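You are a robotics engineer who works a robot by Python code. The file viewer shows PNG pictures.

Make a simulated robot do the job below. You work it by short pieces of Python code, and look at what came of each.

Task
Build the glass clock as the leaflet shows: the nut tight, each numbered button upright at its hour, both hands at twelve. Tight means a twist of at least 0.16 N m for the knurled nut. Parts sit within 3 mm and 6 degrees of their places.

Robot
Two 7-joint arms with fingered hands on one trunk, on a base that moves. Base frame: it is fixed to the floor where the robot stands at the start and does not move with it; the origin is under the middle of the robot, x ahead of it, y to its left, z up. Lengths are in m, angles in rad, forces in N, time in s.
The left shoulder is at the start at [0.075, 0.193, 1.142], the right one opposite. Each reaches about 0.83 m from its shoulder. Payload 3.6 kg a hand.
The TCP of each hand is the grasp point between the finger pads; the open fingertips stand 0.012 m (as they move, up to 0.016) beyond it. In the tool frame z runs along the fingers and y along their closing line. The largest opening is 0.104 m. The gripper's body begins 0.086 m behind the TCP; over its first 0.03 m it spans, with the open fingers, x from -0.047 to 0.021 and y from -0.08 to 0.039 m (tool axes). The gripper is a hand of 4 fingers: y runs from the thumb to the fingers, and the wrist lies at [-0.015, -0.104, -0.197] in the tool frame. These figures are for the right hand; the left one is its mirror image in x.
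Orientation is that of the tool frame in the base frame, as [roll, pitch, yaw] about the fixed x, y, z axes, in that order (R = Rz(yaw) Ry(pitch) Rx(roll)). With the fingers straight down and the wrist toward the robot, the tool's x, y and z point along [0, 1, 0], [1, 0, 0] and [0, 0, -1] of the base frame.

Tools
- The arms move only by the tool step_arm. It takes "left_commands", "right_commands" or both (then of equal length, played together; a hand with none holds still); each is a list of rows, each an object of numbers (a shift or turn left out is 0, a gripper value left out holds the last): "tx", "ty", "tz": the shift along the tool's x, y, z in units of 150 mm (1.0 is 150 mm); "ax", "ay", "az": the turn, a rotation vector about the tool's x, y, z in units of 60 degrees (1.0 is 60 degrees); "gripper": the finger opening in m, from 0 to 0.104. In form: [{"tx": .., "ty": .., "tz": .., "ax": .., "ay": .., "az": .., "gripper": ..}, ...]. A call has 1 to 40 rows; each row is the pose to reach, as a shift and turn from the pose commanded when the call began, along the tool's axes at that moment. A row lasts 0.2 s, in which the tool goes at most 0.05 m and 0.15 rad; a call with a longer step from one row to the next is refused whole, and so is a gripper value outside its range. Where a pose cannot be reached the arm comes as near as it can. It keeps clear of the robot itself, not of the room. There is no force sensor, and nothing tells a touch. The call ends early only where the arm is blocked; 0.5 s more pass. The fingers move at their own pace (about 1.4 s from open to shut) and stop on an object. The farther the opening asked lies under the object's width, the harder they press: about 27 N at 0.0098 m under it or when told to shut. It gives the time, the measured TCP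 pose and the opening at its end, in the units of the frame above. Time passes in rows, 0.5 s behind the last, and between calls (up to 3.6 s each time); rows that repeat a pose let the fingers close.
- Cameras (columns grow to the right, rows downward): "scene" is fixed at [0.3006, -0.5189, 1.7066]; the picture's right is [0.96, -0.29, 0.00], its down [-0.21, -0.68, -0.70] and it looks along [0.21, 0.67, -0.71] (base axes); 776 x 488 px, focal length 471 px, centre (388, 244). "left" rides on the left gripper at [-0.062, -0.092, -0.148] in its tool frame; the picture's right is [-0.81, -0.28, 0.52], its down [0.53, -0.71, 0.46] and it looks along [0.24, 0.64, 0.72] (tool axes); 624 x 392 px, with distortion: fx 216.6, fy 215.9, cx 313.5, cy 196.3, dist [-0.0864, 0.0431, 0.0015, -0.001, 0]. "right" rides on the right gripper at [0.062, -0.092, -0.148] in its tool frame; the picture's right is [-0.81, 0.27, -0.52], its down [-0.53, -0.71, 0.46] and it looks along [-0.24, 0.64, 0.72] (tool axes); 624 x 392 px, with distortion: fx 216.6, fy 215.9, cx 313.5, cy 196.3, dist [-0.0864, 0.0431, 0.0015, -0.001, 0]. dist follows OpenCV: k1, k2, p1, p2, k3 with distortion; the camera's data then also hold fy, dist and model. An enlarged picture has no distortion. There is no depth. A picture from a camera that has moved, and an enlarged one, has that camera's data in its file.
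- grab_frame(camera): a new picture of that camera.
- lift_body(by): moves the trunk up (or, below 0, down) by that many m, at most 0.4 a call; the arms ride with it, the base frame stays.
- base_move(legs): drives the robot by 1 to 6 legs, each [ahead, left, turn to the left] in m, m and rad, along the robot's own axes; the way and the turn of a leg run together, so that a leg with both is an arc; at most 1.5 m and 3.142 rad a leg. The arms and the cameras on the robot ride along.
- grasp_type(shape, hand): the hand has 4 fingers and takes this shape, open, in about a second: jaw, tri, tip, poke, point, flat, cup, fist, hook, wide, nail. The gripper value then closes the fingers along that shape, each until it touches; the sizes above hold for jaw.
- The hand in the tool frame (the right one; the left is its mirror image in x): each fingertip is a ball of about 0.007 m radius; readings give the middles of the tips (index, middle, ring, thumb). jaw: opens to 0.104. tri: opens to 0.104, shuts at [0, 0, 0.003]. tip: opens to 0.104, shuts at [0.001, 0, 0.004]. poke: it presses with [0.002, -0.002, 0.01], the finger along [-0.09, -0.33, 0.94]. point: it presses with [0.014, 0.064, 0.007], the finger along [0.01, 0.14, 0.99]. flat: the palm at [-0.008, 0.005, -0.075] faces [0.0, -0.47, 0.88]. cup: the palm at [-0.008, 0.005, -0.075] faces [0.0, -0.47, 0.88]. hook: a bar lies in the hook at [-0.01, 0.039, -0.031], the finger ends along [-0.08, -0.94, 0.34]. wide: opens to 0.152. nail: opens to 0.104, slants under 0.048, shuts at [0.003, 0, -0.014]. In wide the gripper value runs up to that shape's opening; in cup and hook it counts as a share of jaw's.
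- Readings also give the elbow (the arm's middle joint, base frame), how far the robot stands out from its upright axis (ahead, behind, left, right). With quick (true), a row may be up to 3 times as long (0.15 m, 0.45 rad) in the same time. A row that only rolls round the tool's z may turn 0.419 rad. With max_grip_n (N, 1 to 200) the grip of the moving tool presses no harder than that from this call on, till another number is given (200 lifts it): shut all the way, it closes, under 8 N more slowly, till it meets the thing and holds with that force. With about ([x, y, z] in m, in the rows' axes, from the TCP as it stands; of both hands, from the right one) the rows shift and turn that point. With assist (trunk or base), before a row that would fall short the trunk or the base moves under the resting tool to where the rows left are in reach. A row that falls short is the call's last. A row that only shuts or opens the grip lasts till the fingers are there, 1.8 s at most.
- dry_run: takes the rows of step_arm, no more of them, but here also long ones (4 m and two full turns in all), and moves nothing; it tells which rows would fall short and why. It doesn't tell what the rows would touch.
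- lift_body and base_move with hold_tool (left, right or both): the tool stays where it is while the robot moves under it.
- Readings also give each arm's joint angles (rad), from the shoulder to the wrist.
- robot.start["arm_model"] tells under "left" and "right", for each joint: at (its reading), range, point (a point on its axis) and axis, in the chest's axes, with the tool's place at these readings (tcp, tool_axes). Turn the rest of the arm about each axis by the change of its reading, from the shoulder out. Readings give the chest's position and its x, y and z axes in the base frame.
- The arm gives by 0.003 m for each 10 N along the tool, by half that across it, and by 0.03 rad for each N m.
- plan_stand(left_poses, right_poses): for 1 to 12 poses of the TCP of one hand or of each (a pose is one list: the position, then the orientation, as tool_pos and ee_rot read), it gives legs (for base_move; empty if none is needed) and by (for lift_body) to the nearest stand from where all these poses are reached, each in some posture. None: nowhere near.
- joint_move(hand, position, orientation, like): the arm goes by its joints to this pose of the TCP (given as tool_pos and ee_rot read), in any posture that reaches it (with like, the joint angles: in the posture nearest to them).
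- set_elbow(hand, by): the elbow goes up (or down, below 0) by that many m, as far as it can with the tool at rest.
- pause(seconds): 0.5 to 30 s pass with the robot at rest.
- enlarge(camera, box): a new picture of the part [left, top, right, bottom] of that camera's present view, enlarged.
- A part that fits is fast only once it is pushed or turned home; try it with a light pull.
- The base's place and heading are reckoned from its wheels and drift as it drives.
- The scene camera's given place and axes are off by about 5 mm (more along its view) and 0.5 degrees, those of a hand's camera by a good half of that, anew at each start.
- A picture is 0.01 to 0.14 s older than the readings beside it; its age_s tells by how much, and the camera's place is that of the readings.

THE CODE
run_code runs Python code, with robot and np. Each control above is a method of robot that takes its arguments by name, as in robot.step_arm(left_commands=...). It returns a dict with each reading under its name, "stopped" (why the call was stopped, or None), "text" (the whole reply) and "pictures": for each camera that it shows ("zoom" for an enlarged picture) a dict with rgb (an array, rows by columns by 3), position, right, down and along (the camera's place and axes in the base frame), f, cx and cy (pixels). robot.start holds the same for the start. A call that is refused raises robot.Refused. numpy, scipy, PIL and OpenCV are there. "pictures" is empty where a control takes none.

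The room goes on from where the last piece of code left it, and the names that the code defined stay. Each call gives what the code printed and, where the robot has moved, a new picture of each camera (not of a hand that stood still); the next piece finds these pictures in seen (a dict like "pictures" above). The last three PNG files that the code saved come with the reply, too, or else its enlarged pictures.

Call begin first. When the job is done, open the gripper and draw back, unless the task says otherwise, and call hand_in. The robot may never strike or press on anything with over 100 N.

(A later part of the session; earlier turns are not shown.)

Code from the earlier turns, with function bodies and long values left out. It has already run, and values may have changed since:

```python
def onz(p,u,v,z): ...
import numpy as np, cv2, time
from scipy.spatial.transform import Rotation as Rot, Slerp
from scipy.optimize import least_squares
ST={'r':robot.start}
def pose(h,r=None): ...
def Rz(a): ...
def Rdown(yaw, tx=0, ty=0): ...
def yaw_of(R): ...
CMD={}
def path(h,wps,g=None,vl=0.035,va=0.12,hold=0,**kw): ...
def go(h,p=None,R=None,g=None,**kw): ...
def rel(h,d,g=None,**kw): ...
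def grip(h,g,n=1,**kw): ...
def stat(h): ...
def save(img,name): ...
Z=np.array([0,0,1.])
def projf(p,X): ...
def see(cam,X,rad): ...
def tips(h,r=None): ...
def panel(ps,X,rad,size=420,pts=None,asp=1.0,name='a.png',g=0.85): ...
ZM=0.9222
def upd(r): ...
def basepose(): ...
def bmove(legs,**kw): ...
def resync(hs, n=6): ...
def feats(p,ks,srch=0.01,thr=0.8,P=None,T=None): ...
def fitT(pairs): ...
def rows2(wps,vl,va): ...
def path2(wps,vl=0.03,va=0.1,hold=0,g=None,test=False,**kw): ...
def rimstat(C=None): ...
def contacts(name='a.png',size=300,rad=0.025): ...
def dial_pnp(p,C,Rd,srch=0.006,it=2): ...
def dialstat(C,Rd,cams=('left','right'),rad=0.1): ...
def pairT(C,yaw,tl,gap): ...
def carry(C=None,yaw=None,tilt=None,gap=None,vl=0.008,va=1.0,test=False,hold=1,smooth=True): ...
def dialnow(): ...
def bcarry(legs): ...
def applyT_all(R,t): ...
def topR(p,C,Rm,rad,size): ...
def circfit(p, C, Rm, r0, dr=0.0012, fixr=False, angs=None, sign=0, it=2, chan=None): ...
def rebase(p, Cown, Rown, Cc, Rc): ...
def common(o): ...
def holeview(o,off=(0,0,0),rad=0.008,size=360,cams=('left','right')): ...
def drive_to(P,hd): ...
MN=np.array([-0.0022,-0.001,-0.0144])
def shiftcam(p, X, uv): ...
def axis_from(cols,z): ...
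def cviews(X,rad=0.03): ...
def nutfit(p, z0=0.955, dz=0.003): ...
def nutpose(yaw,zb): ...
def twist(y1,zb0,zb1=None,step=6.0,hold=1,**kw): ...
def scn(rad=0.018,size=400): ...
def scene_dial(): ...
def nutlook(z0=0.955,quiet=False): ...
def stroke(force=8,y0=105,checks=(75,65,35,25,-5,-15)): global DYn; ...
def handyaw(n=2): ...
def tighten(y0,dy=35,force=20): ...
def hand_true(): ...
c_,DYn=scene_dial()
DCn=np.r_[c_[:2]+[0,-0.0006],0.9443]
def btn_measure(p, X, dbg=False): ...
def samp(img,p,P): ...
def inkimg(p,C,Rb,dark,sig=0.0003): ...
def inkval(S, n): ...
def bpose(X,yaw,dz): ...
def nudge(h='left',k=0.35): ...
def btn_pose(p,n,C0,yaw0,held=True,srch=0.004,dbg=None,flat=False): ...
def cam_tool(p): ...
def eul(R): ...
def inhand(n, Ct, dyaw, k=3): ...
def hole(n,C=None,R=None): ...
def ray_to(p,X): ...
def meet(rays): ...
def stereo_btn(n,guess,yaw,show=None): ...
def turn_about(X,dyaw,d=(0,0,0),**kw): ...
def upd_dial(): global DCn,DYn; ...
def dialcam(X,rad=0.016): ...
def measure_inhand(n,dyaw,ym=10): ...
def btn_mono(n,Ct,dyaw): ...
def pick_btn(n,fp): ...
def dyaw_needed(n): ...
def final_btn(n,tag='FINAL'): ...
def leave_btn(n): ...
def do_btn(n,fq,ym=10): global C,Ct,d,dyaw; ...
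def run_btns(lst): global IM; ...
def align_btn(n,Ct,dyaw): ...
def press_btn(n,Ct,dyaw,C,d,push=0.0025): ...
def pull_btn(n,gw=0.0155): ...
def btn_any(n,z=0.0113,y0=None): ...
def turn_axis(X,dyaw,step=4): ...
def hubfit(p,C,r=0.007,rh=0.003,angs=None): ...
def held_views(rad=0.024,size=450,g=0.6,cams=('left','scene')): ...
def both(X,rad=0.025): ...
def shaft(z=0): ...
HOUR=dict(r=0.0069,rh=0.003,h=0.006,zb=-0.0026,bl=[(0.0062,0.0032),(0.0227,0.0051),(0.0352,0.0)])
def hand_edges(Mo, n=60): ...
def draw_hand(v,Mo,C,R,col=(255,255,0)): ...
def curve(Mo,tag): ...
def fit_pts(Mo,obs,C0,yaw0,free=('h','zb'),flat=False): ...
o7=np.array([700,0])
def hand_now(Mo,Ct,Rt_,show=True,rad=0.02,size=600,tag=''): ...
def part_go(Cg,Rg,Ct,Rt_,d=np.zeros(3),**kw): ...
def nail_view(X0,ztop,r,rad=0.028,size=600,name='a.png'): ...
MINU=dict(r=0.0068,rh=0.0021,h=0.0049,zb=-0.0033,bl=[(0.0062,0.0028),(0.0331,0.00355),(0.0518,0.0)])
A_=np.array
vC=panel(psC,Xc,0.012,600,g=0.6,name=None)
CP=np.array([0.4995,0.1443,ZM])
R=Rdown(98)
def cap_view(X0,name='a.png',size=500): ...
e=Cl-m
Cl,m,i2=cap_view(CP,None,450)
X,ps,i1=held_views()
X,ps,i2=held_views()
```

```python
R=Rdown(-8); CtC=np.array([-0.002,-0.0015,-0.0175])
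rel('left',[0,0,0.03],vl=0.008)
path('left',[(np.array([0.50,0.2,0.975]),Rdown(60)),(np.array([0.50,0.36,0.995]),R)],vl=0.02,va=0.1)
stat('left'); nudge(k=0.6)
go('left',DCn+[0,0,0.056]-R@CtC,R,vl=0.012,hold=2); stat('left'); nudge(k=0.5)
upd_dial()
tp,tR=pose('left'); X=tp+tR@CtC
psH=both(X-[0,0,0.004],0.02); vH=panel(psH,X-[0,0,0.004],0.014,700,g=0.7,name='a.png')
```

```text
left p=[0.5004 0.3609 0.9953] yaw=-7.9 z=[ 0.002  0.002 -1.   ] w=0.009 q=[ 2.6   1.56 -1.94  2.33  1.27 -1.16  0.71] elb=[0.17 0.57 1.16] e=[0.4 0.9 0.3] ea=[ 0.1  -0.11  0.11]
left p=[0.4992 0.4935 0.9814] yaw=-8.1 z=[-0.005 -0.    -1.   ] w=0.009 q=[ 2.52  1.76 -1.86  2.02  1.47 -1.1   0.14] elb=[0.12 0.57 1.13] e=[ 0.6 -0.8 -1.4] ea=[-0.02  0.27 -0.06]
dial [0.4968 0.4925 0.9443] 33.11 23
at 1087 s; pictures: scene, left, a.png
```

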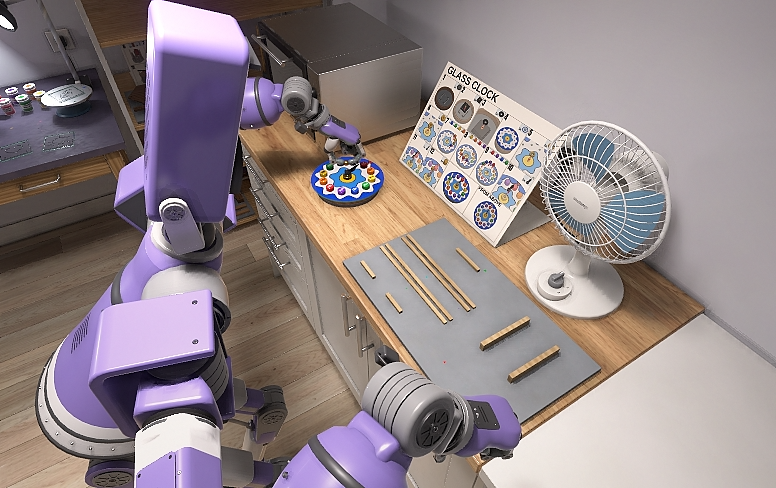

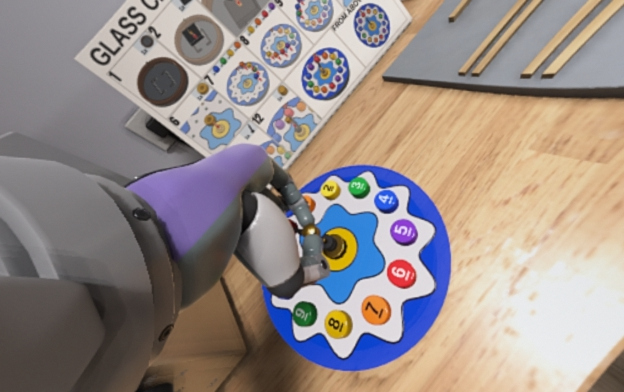

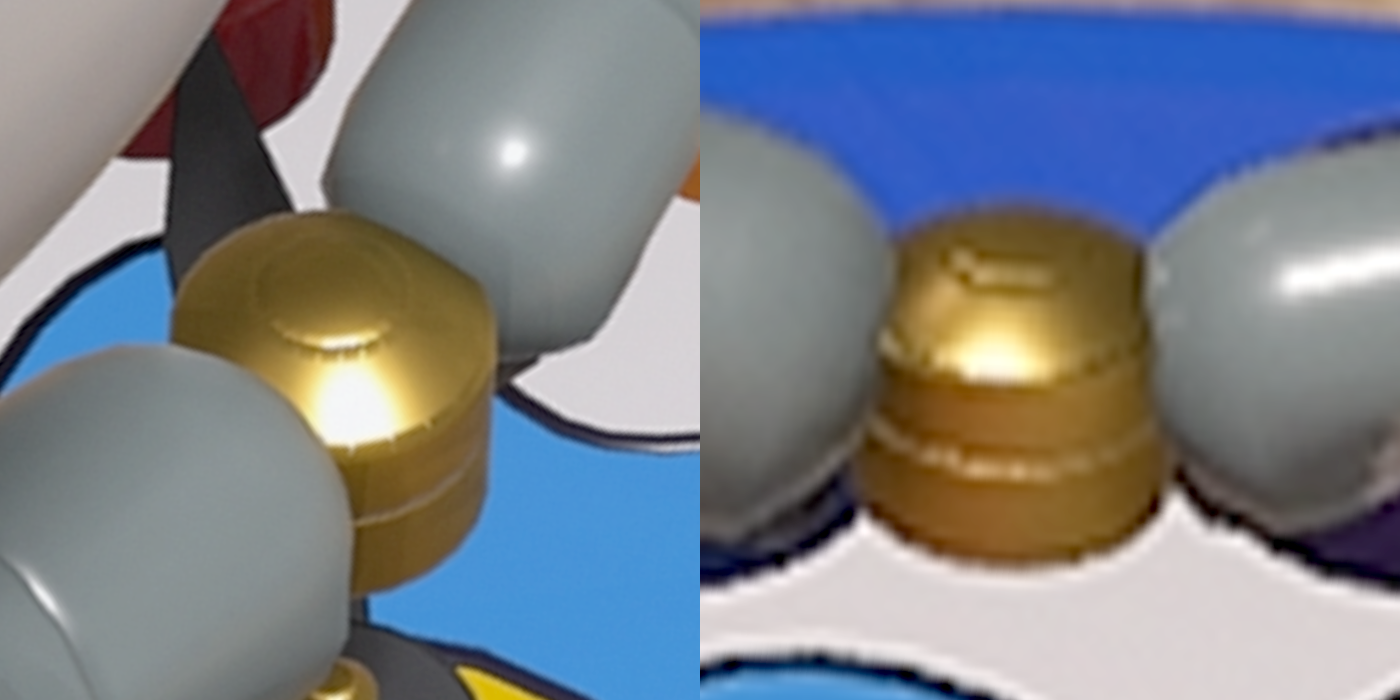

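```python
def ring(r,z,n=721):
    a=np.linspace(0,2*np.pi,n); return np.c_[r*np.cos(a),r*np.sin(a),z+0*a]
_curve=curve
def curve(Mo,tag):
    if 'zs' in Mo:
        return {'rim':ring(Mo['r'],0),'small':ring(Mo['rs'],Mo['zt']),'seam':ring(Mo['r'],-Mo['zs']),'bot':ring(Mo['r'],-Mo['h'])}[tag]
    return _curve(Mo,tag)
CAP=dict(r=0.0064,h=0.0094,zs=0.0047,rs=0.003,zt=0.0019)
o6=np.array([600,0])
ob0=[(vC[0],'rim',A_([(117,240),(442,240),(280,98),(280,372),(180,342),(385,338)])),(vC[0],'small',A_([(203,205),(357,205),(280,138),(280,268)])),(vC[0],'seam',A_([(280,426),(150,375),(405,380)])),(vC[0],'bot',A_([(280,485),(170,448),(395,445)]))]
ob1=[(vC[1],'rim',A_([(725,240),(1045,240),(885,124),(885,353)])-o6),(vC[1],'small',A_([(810,200),(960,200),(885,258)])-o6),(vC[1],'seam',A_([(885,432),(760,390),(1010,390)])-o6),(vC[1],'bot',A_([(885,508),(780,478),(990,478)])-o6)]
C,R,Mc,e=fit_pts(CAP,ob0+ob1,CP+[0,0,0.0094],0,free=('h','zs','r','rs','zt'),flat=True); print(C,Mc,e)
obs=[(vH[0],'rim',A_([(172,325),(200,255),(260,216),(497,335),(480,385),(420,432),(350,450)])),(vH[0],'small',A_([(255,288),(412,288),(333,349),(333,228)])),(vH[0],'seam',A_([(356,522),(430,497),(475,455)])),(vH[0],'bot',A_([(355,596),(430,574),(478,520)])),
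(vH[1],'rim',A_([(885,345),(940,376),(1015,385),(1090,372),(1140,345)])-o7),(vH[1],'small',A_([(945,255),(1010,288),(1085,255)])-o7),(vH[1],'seam',A_([(880,438),(950,468),(1015,474),(1090,463),(1140,440)])-o7),(vH[1],'bot',A_([(870,510),(940,556),(1015,568),(1090,555),(1150,515)])-o7)]
CAP=Mc
C,R,Mh,e=fit_pts(CAP,obs,X,-8,free=()); print(C-shaft(),eul(R),R[:,2],e)
tp,tR=cam_tool(psH[0]); CtC=tR.T@(C-tp); 
ax=np.cross(Z,R[:,2]); R=Rot.from_rotvec(ax).as_matrix()@Rz(yaw_of(tR)); RtC=tR.T@R; print(CtC*1000)
_he=hand_edges
def hand_edges(Mo,n=60):
    if 'zs' in Mo: 
        P=np.vstack([curve(Mo,t)[::15] for t in ('rim','small','seam','bot')]); return P,None,None
    return _he(Mo,n)
save(np.hstack([draw_hand(v,CAP,C,R,col=(255,0,0)) for v in vH]),'a.png')
```

```text
[0.4999 0.1446 0.9307] {'r': np.float64(0.006059902024020252), 'h': np.float64(0.010047641413534302), 'zs': np.float64(0.005515926007479704), 'rs': np.float64(0.003048260653276203), 'zt': np.float64(0.0027867648734208896)} 0.37490527505251153
[-0.0009 -0.0006  0.0541] [ 4.6051 -0.9597 -2.8726] [-0.0207 -0.0794  0.9966] 0.2764307906277409
[ -3.163   -2.0108 -17.4322]
at 1087 s; pictures: a.png
```

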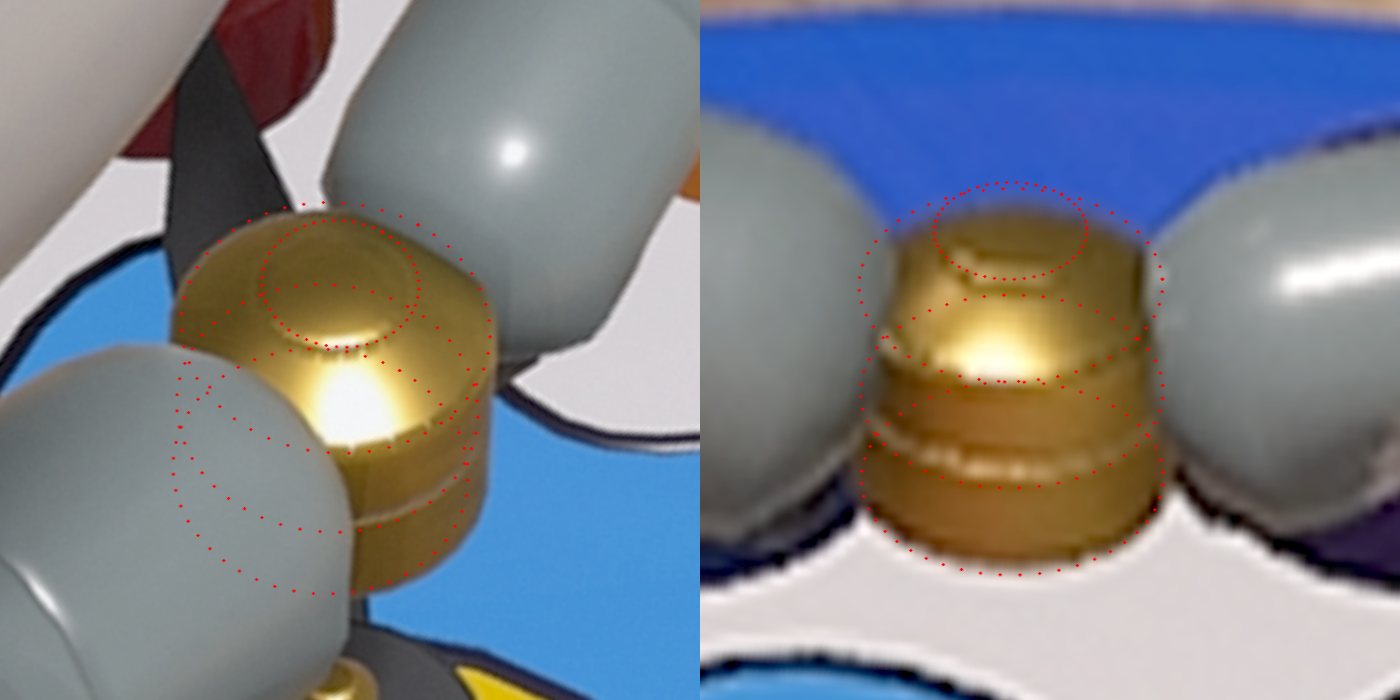

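```python
CAP0=dict(r=0.0064,h=0.0094,zs=0.0047,rs=0.003,zt=0.0019)
def fit_cap(Mo,obs,C0,free=(),fixz=False,flat=False):
    def unpack(x):
        M_=dict(Mo)
        for i,k in enumerate(free): M_[k]=Mo[k]+x[5+i]
        return C0+x[:3]*[1,1,0 if fixz else 1],Rot.from_rotvec(np.r_[x[3:5]*(0 if flat else 50),0]).as_matrix(),M_
    def f(x):
        C,R,M_=unpack(x); r=[]
        for v,tag,pts in obs:
            q=projf(v,C+curve(M_,tag)@R.T); sc=np.linalg.norm(np.array(v['position'])-C)/v['f']*1000
            for p in pts:
                i=np.clip(np.argmin(np.linalg.norm(q-p,axis=1)),0,len(q)-2); t=q[i+1]-q[i]; t/=np.linalg.norm(t); d=p-q[i]; r.append((t[0]*d[1]-t[1]*d[0])*sc)
        return np.r_[r,x*1]
    s=least_squares(f,np.zeros(5+len(free)),x_scale=0.001,loss='soft_l1',f_scale=0.15,jac=lambda x:np.stack([(f(x+2e-5*e)-f(x-2e-5*e))/4e-5 for e in np.eye(len(x))],1))
    return (*unpack(s.x),np.sqrt(np.mean(s.fun**2)))
Ms=[]
for ob in (ob0,ob1):
    C,R,Mc,e=fit_cap(CAP0,ob,CP+[0,0,0.0094],free=('h','zs','r','rs','zt'),fixz=True,flat=True); print(C,{k:round(v*1000,2) for k,v in Mc.items()},e); Ms.append(Mc)
CAP={k:(Ms[0][k]+Ms[1][k])/2 for k in CAP0}
C,R,Mh,e=fit_cap(CAP,obs,X); print(C-shaft(),R[:,2],e)
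tp,tR=cam_tool(psH[0]); CtC=tR.T@(C-tp); R=R@Rz(yaw_of(tR)); RtC=tR.T@R; print(CtC*1000)
save(np.hstack([draw_hand(v,CAP,C,R,col=(255,0,0)) for v in vH]),'a.png')
```

```text
[0.4998 0.1446 0.9316] {'r': np.float64(6.35), 'h': np.float64(9.4), 'zs': np.float64(4.59), 'rs': np.float64(2.98), 'zt': np.float64(2.24)} 0.05214555196984079
[0.499  0.1432 0.9316] {'r': np.float64(6.31), 'h': np.float64(9.15), 'zs': np.float64(4.66), 'rs': np.float64(2.99), 'zt': np.float64(2.18)} 0.05621853819513445
[-0.0007 -0.0005  0.0538] [ 0.0105 -0.0212  0.9997] 0.10516969031718225
[ -3.0182  -1.8748 -17.157 ]
at 1087 s; pictures: a.png
```

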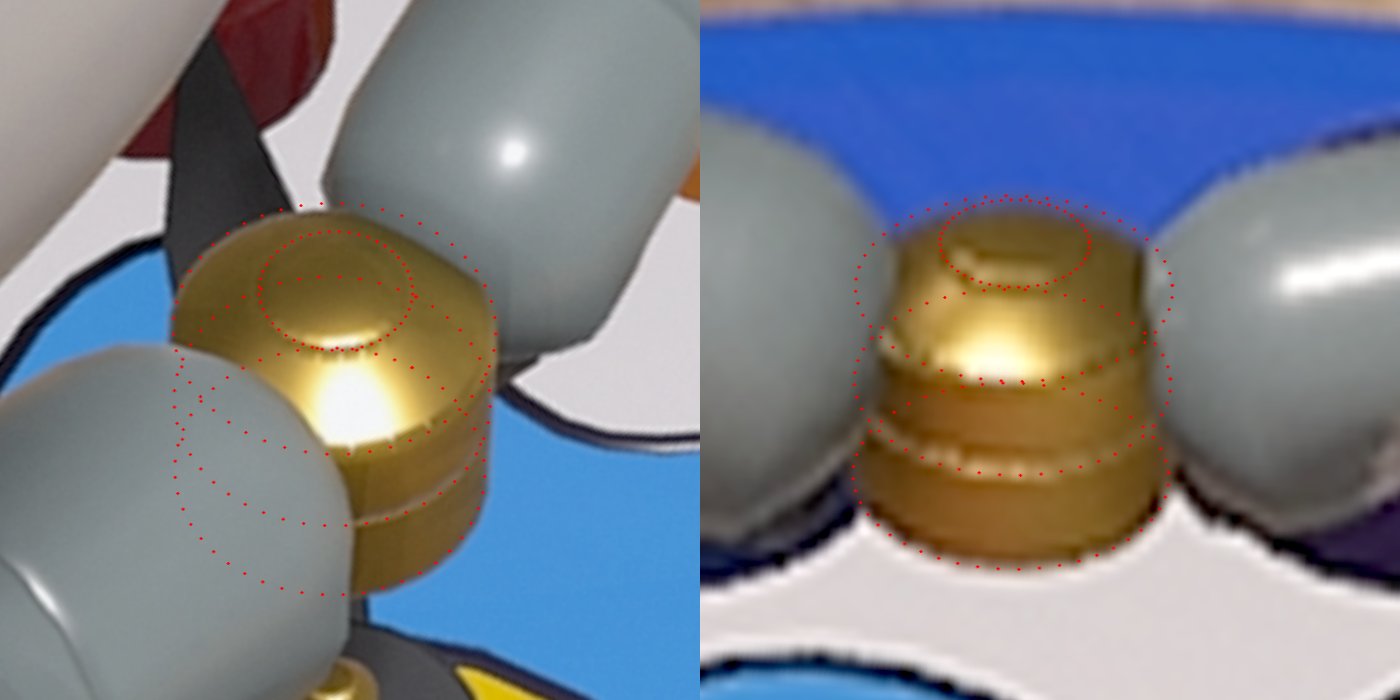

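```python
Rg=Rz(-20)
part_go(shaft(0.05),Rg,CtC,RtC,vl=0.006,va=0.06,hold=1)
part_go(shaft(0.043),Rg,CtC,RtC,vl=0.003,hold=2); stat('left')
C,R,d,vH,im=hand_now(CAP,CtC,RtC,rad=0.018,size=700)
for i in range(3):
    e=shaft(0.0393)-C
    if i>0 and np.linalg.norm(e[:2])<0.0004: break
    rel('left',e*[0.9,0.9,0.8],vl=0.0015,hold=2)
    C,R,d,vH,im=hand_now(CAP,CtC,RtC,rad=0.018,size=700)
```

```text
left p=[0.4996 0.4942 0.969 ] yaw=-20.1 z=[-0.003 -0.025 -1.   ] w=0.009 q=[ 2.55  1.75 -1.92  1.92  1.67 -1.06 -0.19] elb=[0.12 0.57 1.13] e=[ 0.   0.2 -1.1] ea=[-0.06  0.12 -0.14]
   top-shaft [-0.39  0.23 41.61] bottom [-0.41  0.19 32.33] yaw -53.3 tilt [0.1 0.3] tool-cmd [-0.43  0.14 -1.41] w 0.009
   top-shaft [-0.29  0.21 40.09] bottom [-0.33  0.16 30.81] yaw -53.3 tilt [0.2 0.3] tool-cmd [-0.7   0.32 -1.09] w 0.009
at 1090 s; pictures: scene, left, a.png
```

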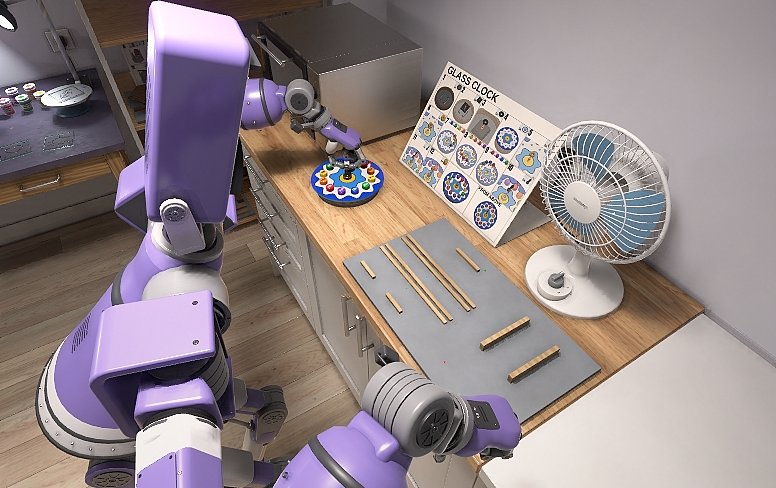

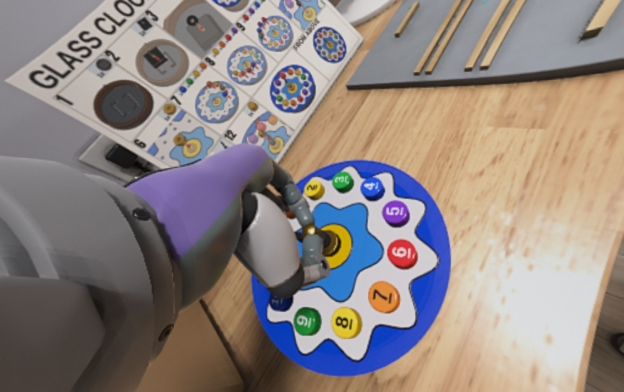

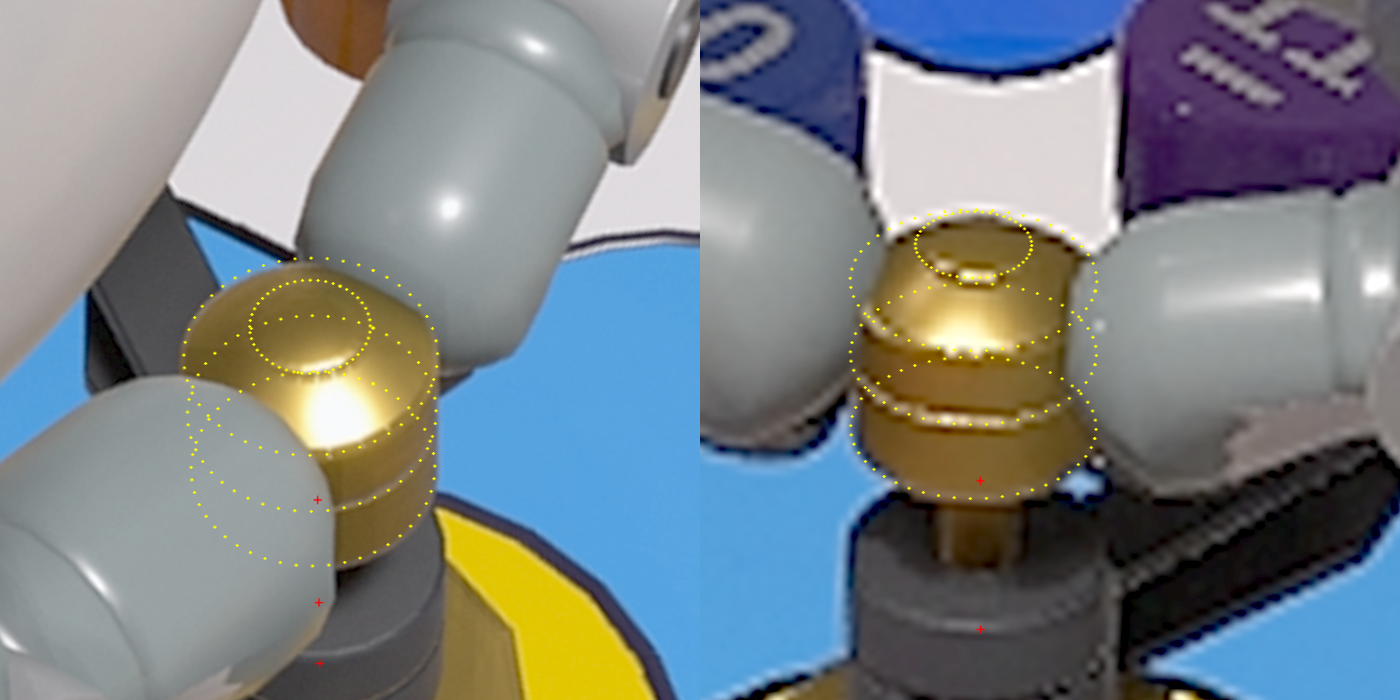

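```python
rel('left',[0.0001,-0.0001,-0.006],vl=0.0009,hold=2)
C,R,d,vH,im=hand_now(CAP,CtC,RtC,rad=0.018,size=700)
```

```text
top-shaft [-0.41  0.19 34.14] bottom [-0.44  0.15 24.87] yaw -53.3 tilt [0.2 0.3] tool-cmd [-0.91  0.41 -1.03] w 0.009
at 1092 s; pictures: scene, left, a.png
```

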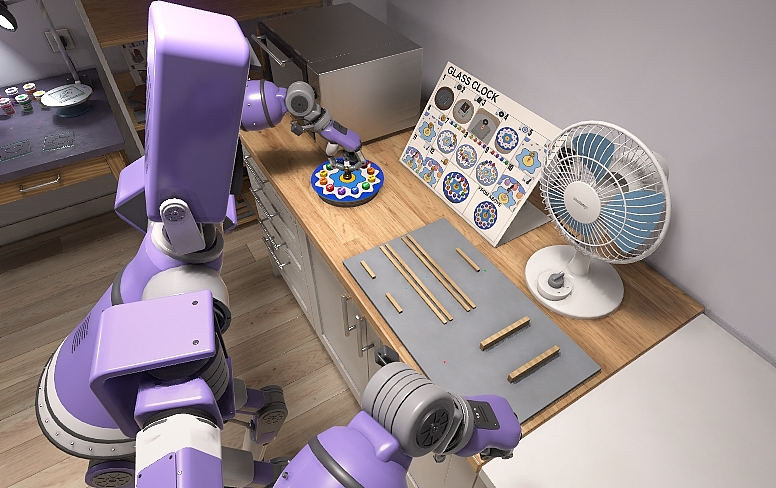

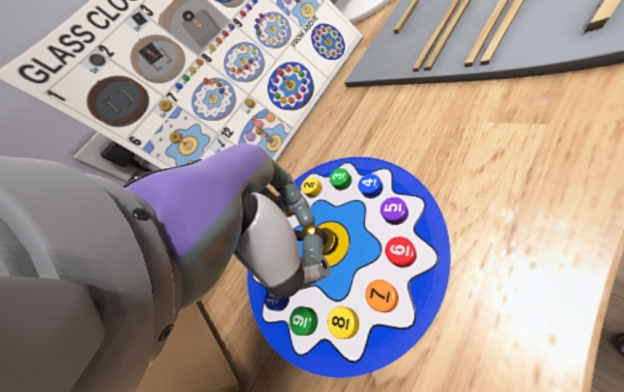

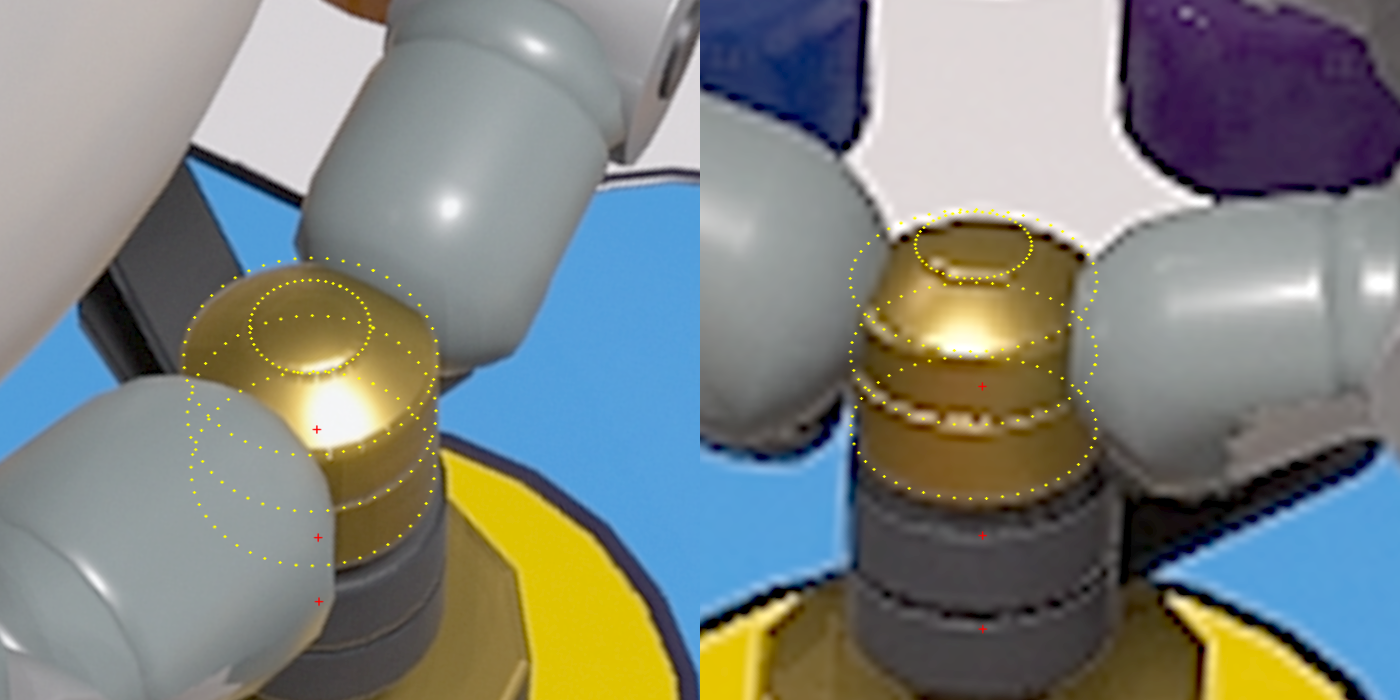

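```python
rel('left',[0,0.0,-0.002],vl=0.001,hold=2)
C,R,d,vH,im1=hand_now(CAP,CtC,RtC,rad=0.018,size=480,tag='seat')
rel('left',[0,0.0,-0.0027],vl=0.001,hold=2)
C,R,d,vH,im2=hand_now(CAP,CtC,RtC,rad=0.018,size=480,tag='push'); stat('left')
save(np.vstack([im1,im2]),'a.png')
```

```text
seat top-shaft [-0.32  0.15 32.33] bottom [-0.34  0.11 23.05] yaw -53.3 tilt [0.1 0.3] tool-cmd [-0.81  0.37 -0.84] w 0.009
  push top-shaft [-0.22  0.01 31.36] bottom [-0.22 -0.03 22.08] yaw -53.3 tilt [0.  0.3] tool-cmd [-0.67  0.23  0.89] w 0.0093
left p=[0.4995 0.4942 0.9582] yaw=-20.0 z=[ 0.    -0.028 -1.   ] w=0.0093 q=[ 2.53  1.75 -1.94  1.92  1.66 -1.02 -0.2 ] elb=[0.12 0.57 1.13] e=[-0.5  0.5  0.7] ea=[-0.2  -0.08  0.04]
at 1094 s; pictures: scene, a.png
```

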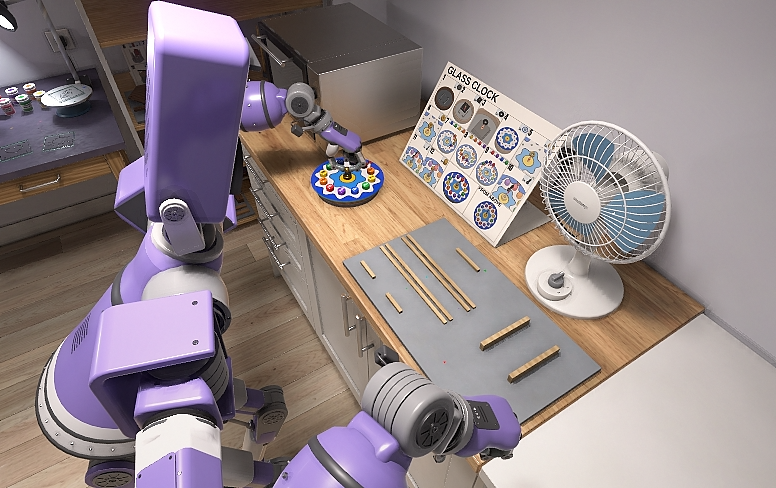

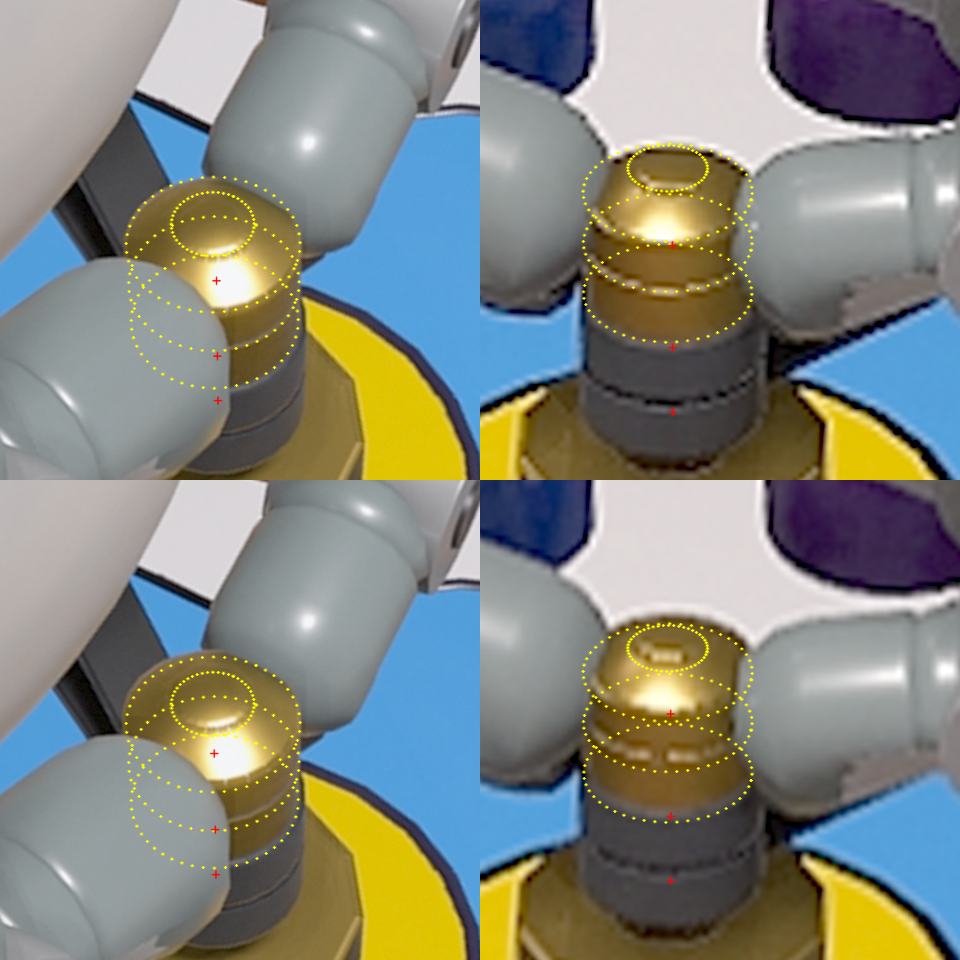

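```python
rel('left',[0,0,0.002],g=0.006,vl=0.002,hold=2)
C,R,d,vH,im1=hand_now(CAP,CtC,RtC,rad=0.018,size=480,tag='ease')
rel('left',[0,0.0,0.003],vl=0.001,hold=2)
C,R,d,vH,im2=hand_now(CAP,CtC,RtC,rad=0.018,size=480,tag='pull'); stat('left')
save(np.vstack([im1,im2]),'a.png')
```

```text
ease top-shaft [-0.31  0.   31.91] bottom [-0.33 -0.04 22.63] yaw -53.3 tilt [0.1 0.3] tool-cmd [-0.8   0.22 -0.56] w 0.0092
  pull top-shaft [-0.5  -0.01 34.25] bottom [-0.53 -0.05 24.97] yaw -53.3 tilt [0.2 0.3] tool-cmd [-1.    0.21 -1.22] w 0.0088
left p=[0.5005 0.4926 0.9605] yaw=-19.9 z=[-0.002 -0.028 -1.   ] w=0.0088 q=[ 2.53  1.75 -1.93  1.92  1.67 -1.03 -0.19] elb=[0.12 0.57 1.13] e=[ 0.5 -1.1 -2. ] ea=[-0.21  0.05  0.09]
at 1096 s; pictures: scene, a.png
```

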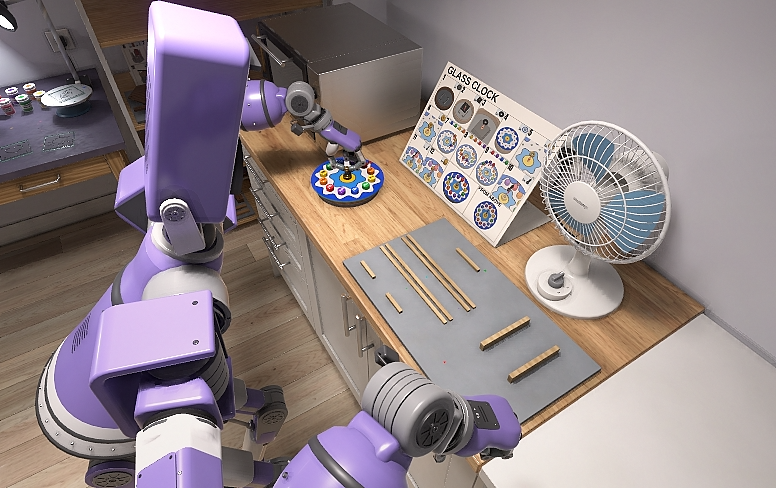

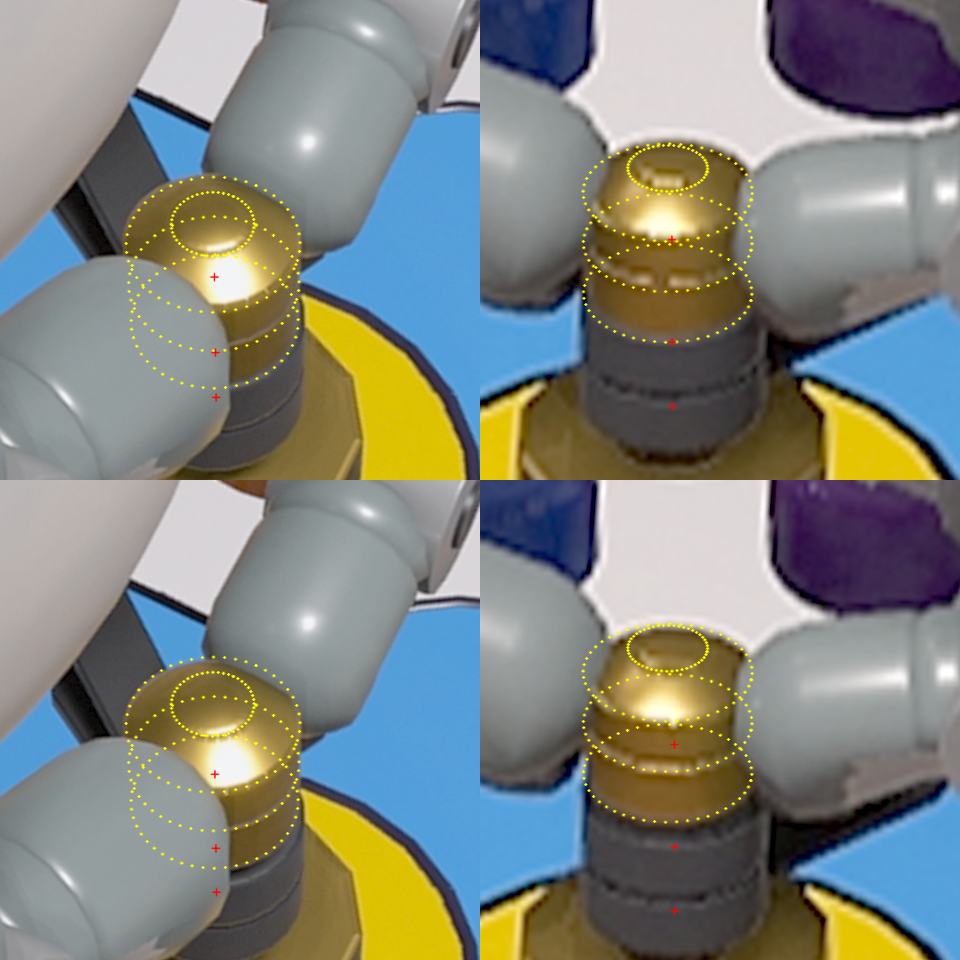

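```python
rel('left',[0,0,-0.0025],vl=0.001,hold=2)
C,R,d,vH,im0=hand_now(CAP,CtC,RtC,rad=0.018,size=400,tag='seat')
grip('left',0.018,n=3)
rel('left',[0,0,0.005],vl=0.002,hold=1)
grip('left',0.004,max_grip_n=6); grip('left',0.004,n=4)
C,R,d,vH,im1=hand_now(CAP,CtC,RtC,rad=0.018,size=400,tag='regrip')
save(np.vstack([im0,im1]),'a.png')
```

```text
seat top-shaft [-0.34 -0.04 32.16] bottom [-0.36 -0.08 22.88] yaw -53.3 tilt [0.1 0.3] tool-cmd [-0.82  0.18 -0.81] w 0.0088
  regrip top-shaft [-0.35  0.3  37.3 ] bottom [-0.38  0.26 28.03] yaw -53.3 tilt [0.2 0.3] tool-cmd [-0.85  0.52 -0.67] w 0.0089
at 1102 s; pictures: scene, left, a.png
```

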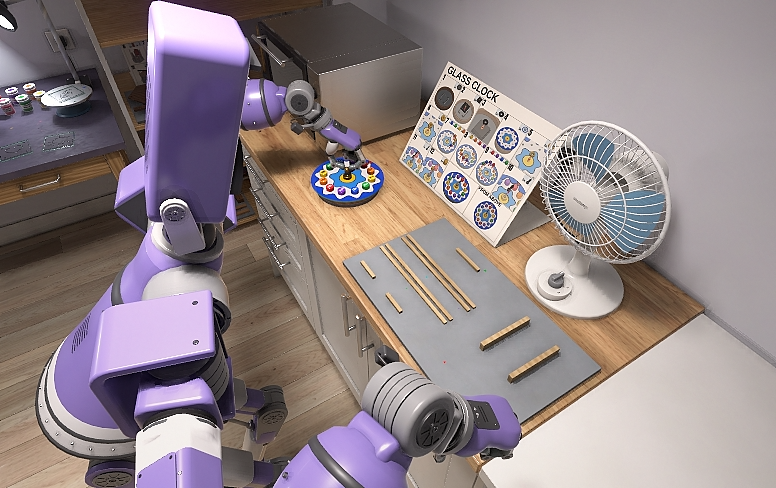

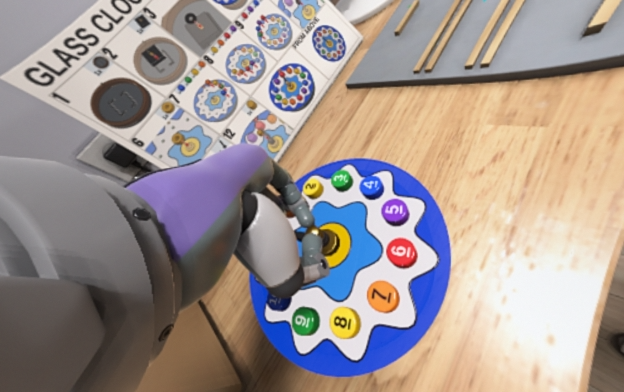

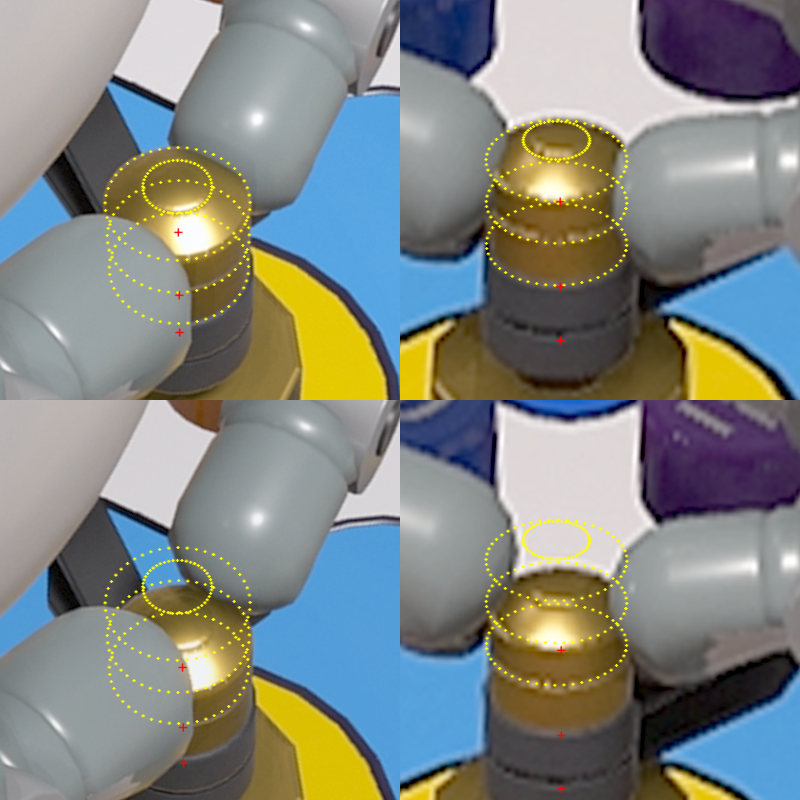

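```python
CtC2=CtC+[0,0,0.005]
rel('left',[0,0,-0.004],vl=0.001,hold=2)
C,R,d,vH,im0=hand_now(CAP,CtC2,RtC,rad=0.018,size=400,tag='push')
rel('left',[0,0,0.0035],vl=0.002,hold=2)
C,R,d,vH,im1=hand_now(CAP,CtC2,RtC,rad=0.018,size=400,tag='ease')
rel('left',[0,0,0.0025],vl=0.001,hold=2)
C,R,d,vH,im2=hand_now(CAP,CtC2,RtC,rad=0.018,size=400,tag='pull')
save(np.vstack([im0,im1,im2]),'a.png')
```

```text
push top-shaft [-0.36  0.23 31.55] bottom [-0.36  0.18 22.28] yaw -53.3 tilt [-0.   0.3] tool-cmd [-0.8   0.58  2.59] w 0.0094
  ease top-shaft [-0.56 -0.26 32.02] bottom [-0.58 -0.31 22.75] yaw -53.3 tilt [0.1 0.3] tool-cmd [-1.03  0.1  -0.45] w 0.0085
  pull top-shaft [-0.32 -0.2  33.32] bottom [-0.35 -0.25 24.04] yaw -53.3 tilt [0.2 0.3] tool-cmd [-0.8   0.16 -1.66] w 0.0081
at 1105 s; pictures: scene, a.png
```

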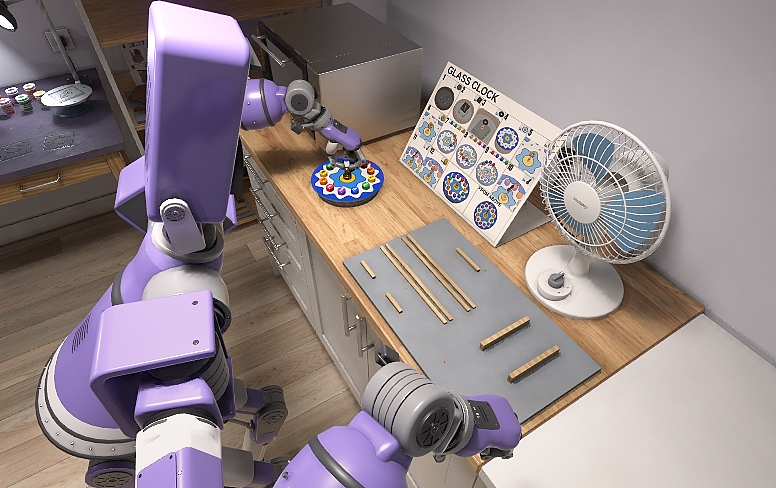

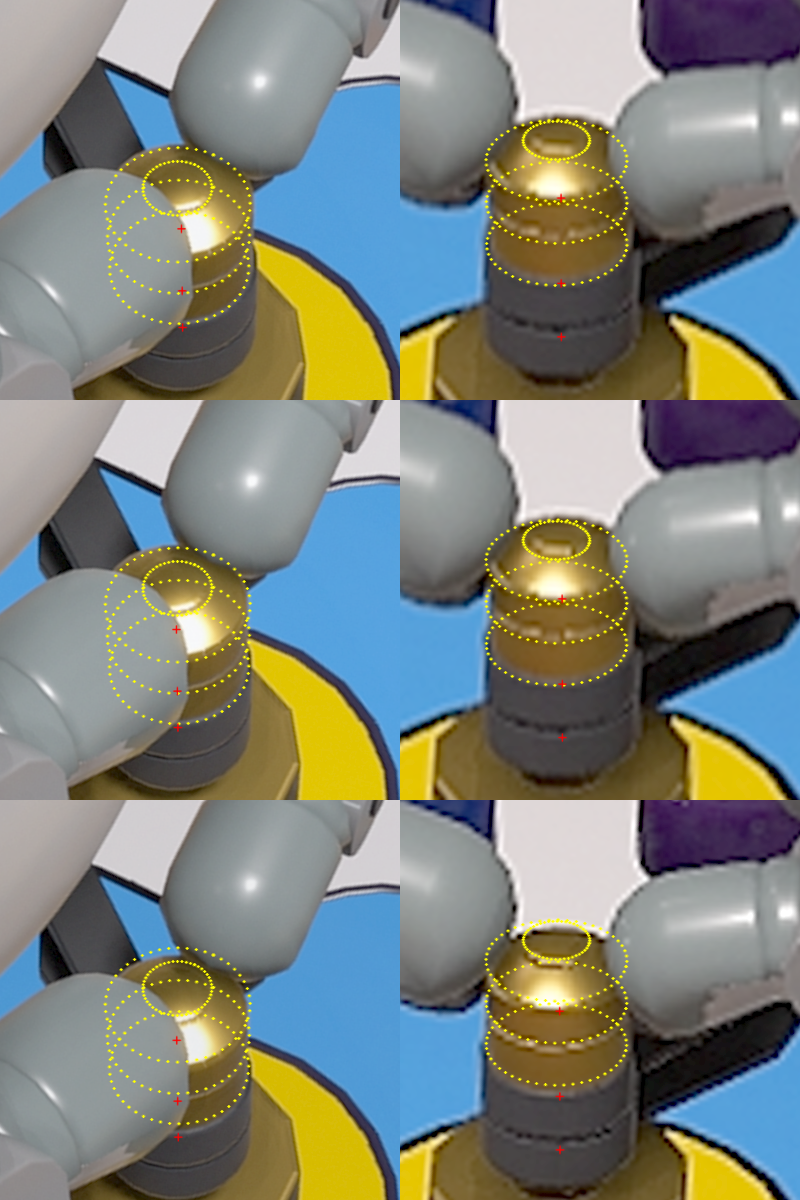

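```python
rel('left',[0,0,-0.0015],g=0.018,hold=4)
rel('left',[0,0,-0.0042],vl=0.002,hold=1)
grip('left',0.006,max_grip_n=5); grip('left',0.006,n=4)
CtC3=CtC+[0,0,0.001]
C,R,d,vH,im1=hand_now(CAP,CtC3,RtC,rad=0.018,size=480,tag='grip')
rel('left',[0,0,0.003],vl=0.001,hold=2)
C,R,d,vH,im2=hand_now(CAP,CtC3,RtC,rad=0.018,size=480,tag='pull')
save(np.vstack([im1,im2]),'a.png')
```

```text
grip top-shaft [-0.2   0.01 31.62] bottom [-0.22 -0.04 22.34] yaw -53.3 tilt [0.1 0.3] tool-cmd [-0.68  0.26 -1.65] w 0.0079
  pull top-shaft [-0.18  0.15 33.65] bottom [-0.21  0.11 24.38] yaw -53.3 tilt [0.2 0.3] tool-cmd [-0.68  0.4  -2.62] w 0.0074
at 1111 s; pictures: scene, left, a.png
```

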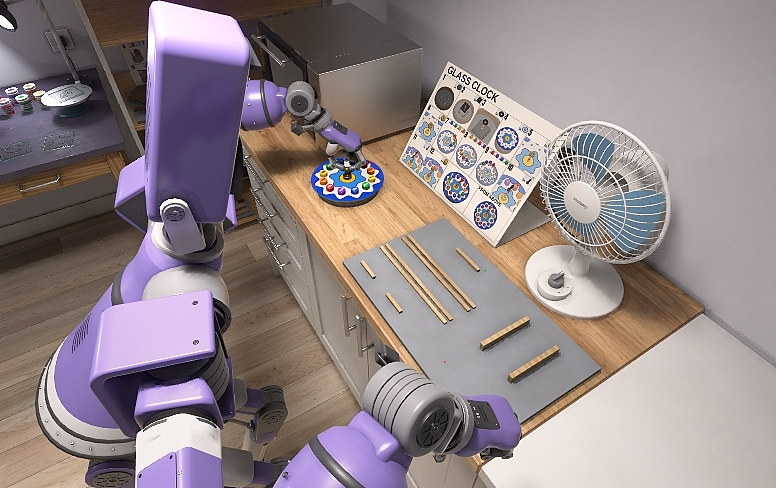

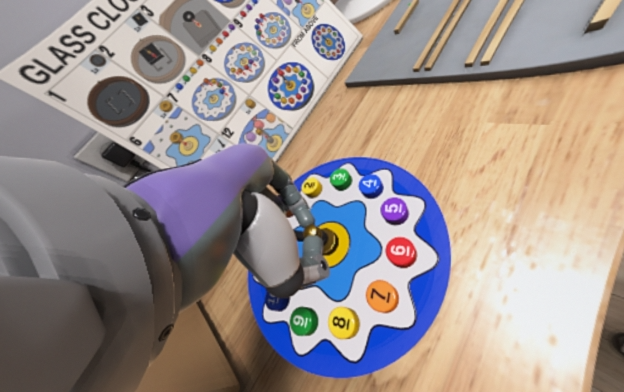

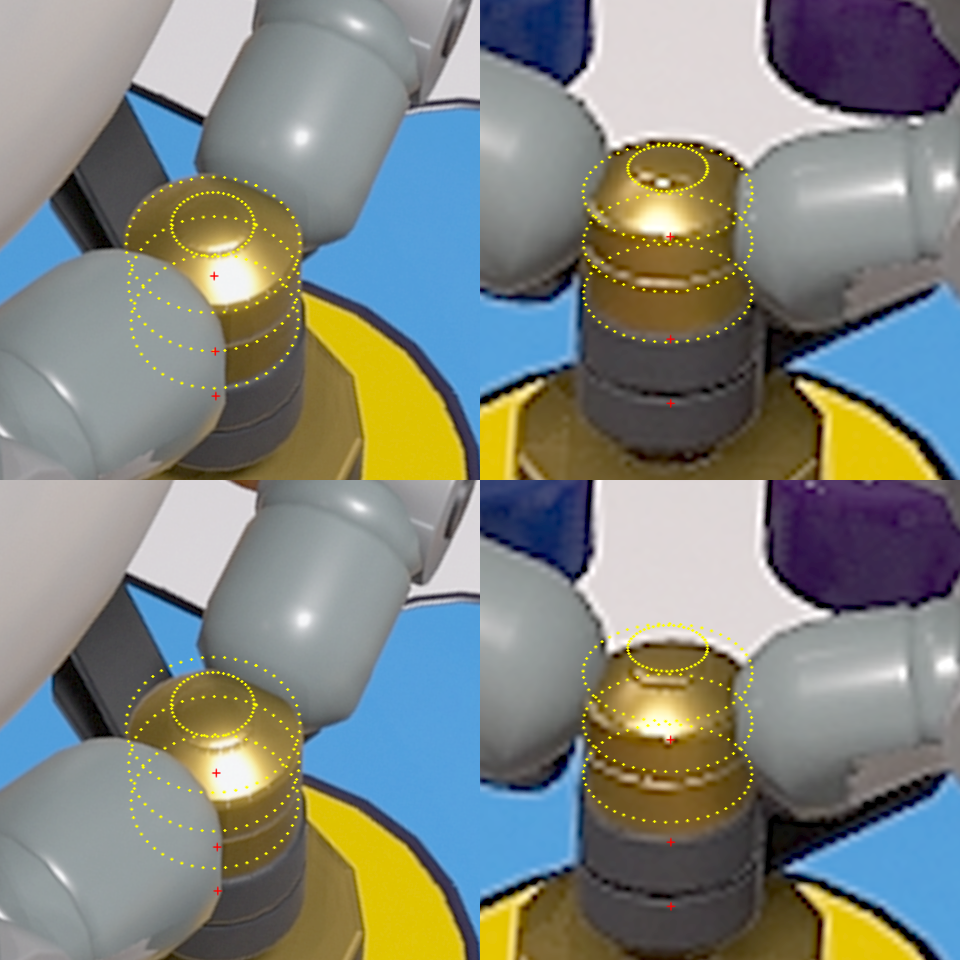

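```python
grip('left',0.03,n=4)
rel('left',[0,0,0.03],vl=0.006,hold=1)
go('left',DCn+[-0.01,0.035,0.10],Rdown(30),g=0.06,vl=0.015,va=0.1,hold=2); stat('left'); nudge(k=0.5)
upd_dial()
for n in range(1,13):
    try: final_btn(n)
    except Exception as e: print(n,e)
ps=both(DCn,0.1)
panel(ps,DCn+[0,0,0.0],0.1,800,g=0.7,name='a.png')
X=shaft(0.0228); Xv=X+Rz(DYn)[:,0]*0.02; ps=both(Xv,0.045); vH=panel(ps,Xv,0.038,750,g=0.6,name=None)
def dr(v):
    v=dict(v); v['rgb']=draw_hand(v,HOUR,shaft(0.017),Rz(DYn),col=(0,255,0)); v['rgb']=draw_hand(v,CAP,shaft(0.0323),Rz(DYn),col=(255,0,0)); return draw_hand(v,MINU,X,Rz(DYn))
save(np.hstack([dr(v) for v in vH]),'b.png')
```

```text
left p=[0.4875 0.5272 1.0436] yaw=30.1 z=[ 0.001  0.002 -1.   ] w=0.0593 q=[ 2.52  1.71 -1.64  2.1   1.2  -1.5   0.87] elb=[0.13 0.57 1.14] e=[ 0.7 -0.4 -0.7] ea=[ 0.1  -0.05  0.1 ]
dial [0.4968 0.4925 0.9443] 33.11 24
  FINAL 1: [-0.15 -0.06 11.3 ] yaw -2.2 res 0.02 tool-cmd [-0.44  1.83 -1.27] w 0.0593
  FINAL 2: [ 0.04 -0.02 11.3 ] yaw -0.5 res 0.02 tool-cmd [-0.44  1.84 -1.28] w 0.0593
  FINAL 3: [-0.03 -0.13 11.3 ] yaw 0.4 res 0.01 tool-cmd [-0.44  1.83 -1.28] w 0.0593
  FINAL 4: [-0.05 -0.09 11.3 ] yaw 1.3 res 0.03 tool-cmd [-0.45  1.83 -1.28] w 0.0593
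  FINAL 5: [-0.12 -0.14 11.3 ] yaw 1.9 res 0.02 tool-cmd [-0.45  1.83 -1.28] w 0.0593
  FINAL 6: [-0.15 -0.06 11.3 ] yaw -0.2 res 0.01 tool-cmd [-0.44  1.85 -1.27] w 0.0593
  FINAL 7: [-0.19 -0.02 11.3 ] yaw -0.9 res 0.01 tool-cmd [-0.44  1.84 -1.28] w 0.0593
  FINAL 8: [-0.16 -0.08 11.3 ] yaw 3.3 res 0.02 tool-cmd [-0.44  1.85 -1.27] w 0.0593
  FINAL 9: [-0.27  0.   11.3 ] yaw 7.2 res 0.41 tool-cmd [-0.44  1.83 -1.28] w 0.0593
  FINAL 10: [-0.2  -0.24 11.3 ] yaw 2.0 res 0.03 tool-cmd [-0.44  1.84 -1.28] w 0.0593
  FINAL 11: [-0.18 -0.2  11.3 ] yaw -0.3 res 0.01 tool-cmd [-0.44  1.83 -1.28] w 0.0593
  FINAL 12: [-0.16 -0.15 11.3 ] yaw -1.1 res 0.03 tool-cmd [-0.44  1.83 -1.28] w 0.0593
at 1117 s; pictures: scene, left, a.png, b.png
```

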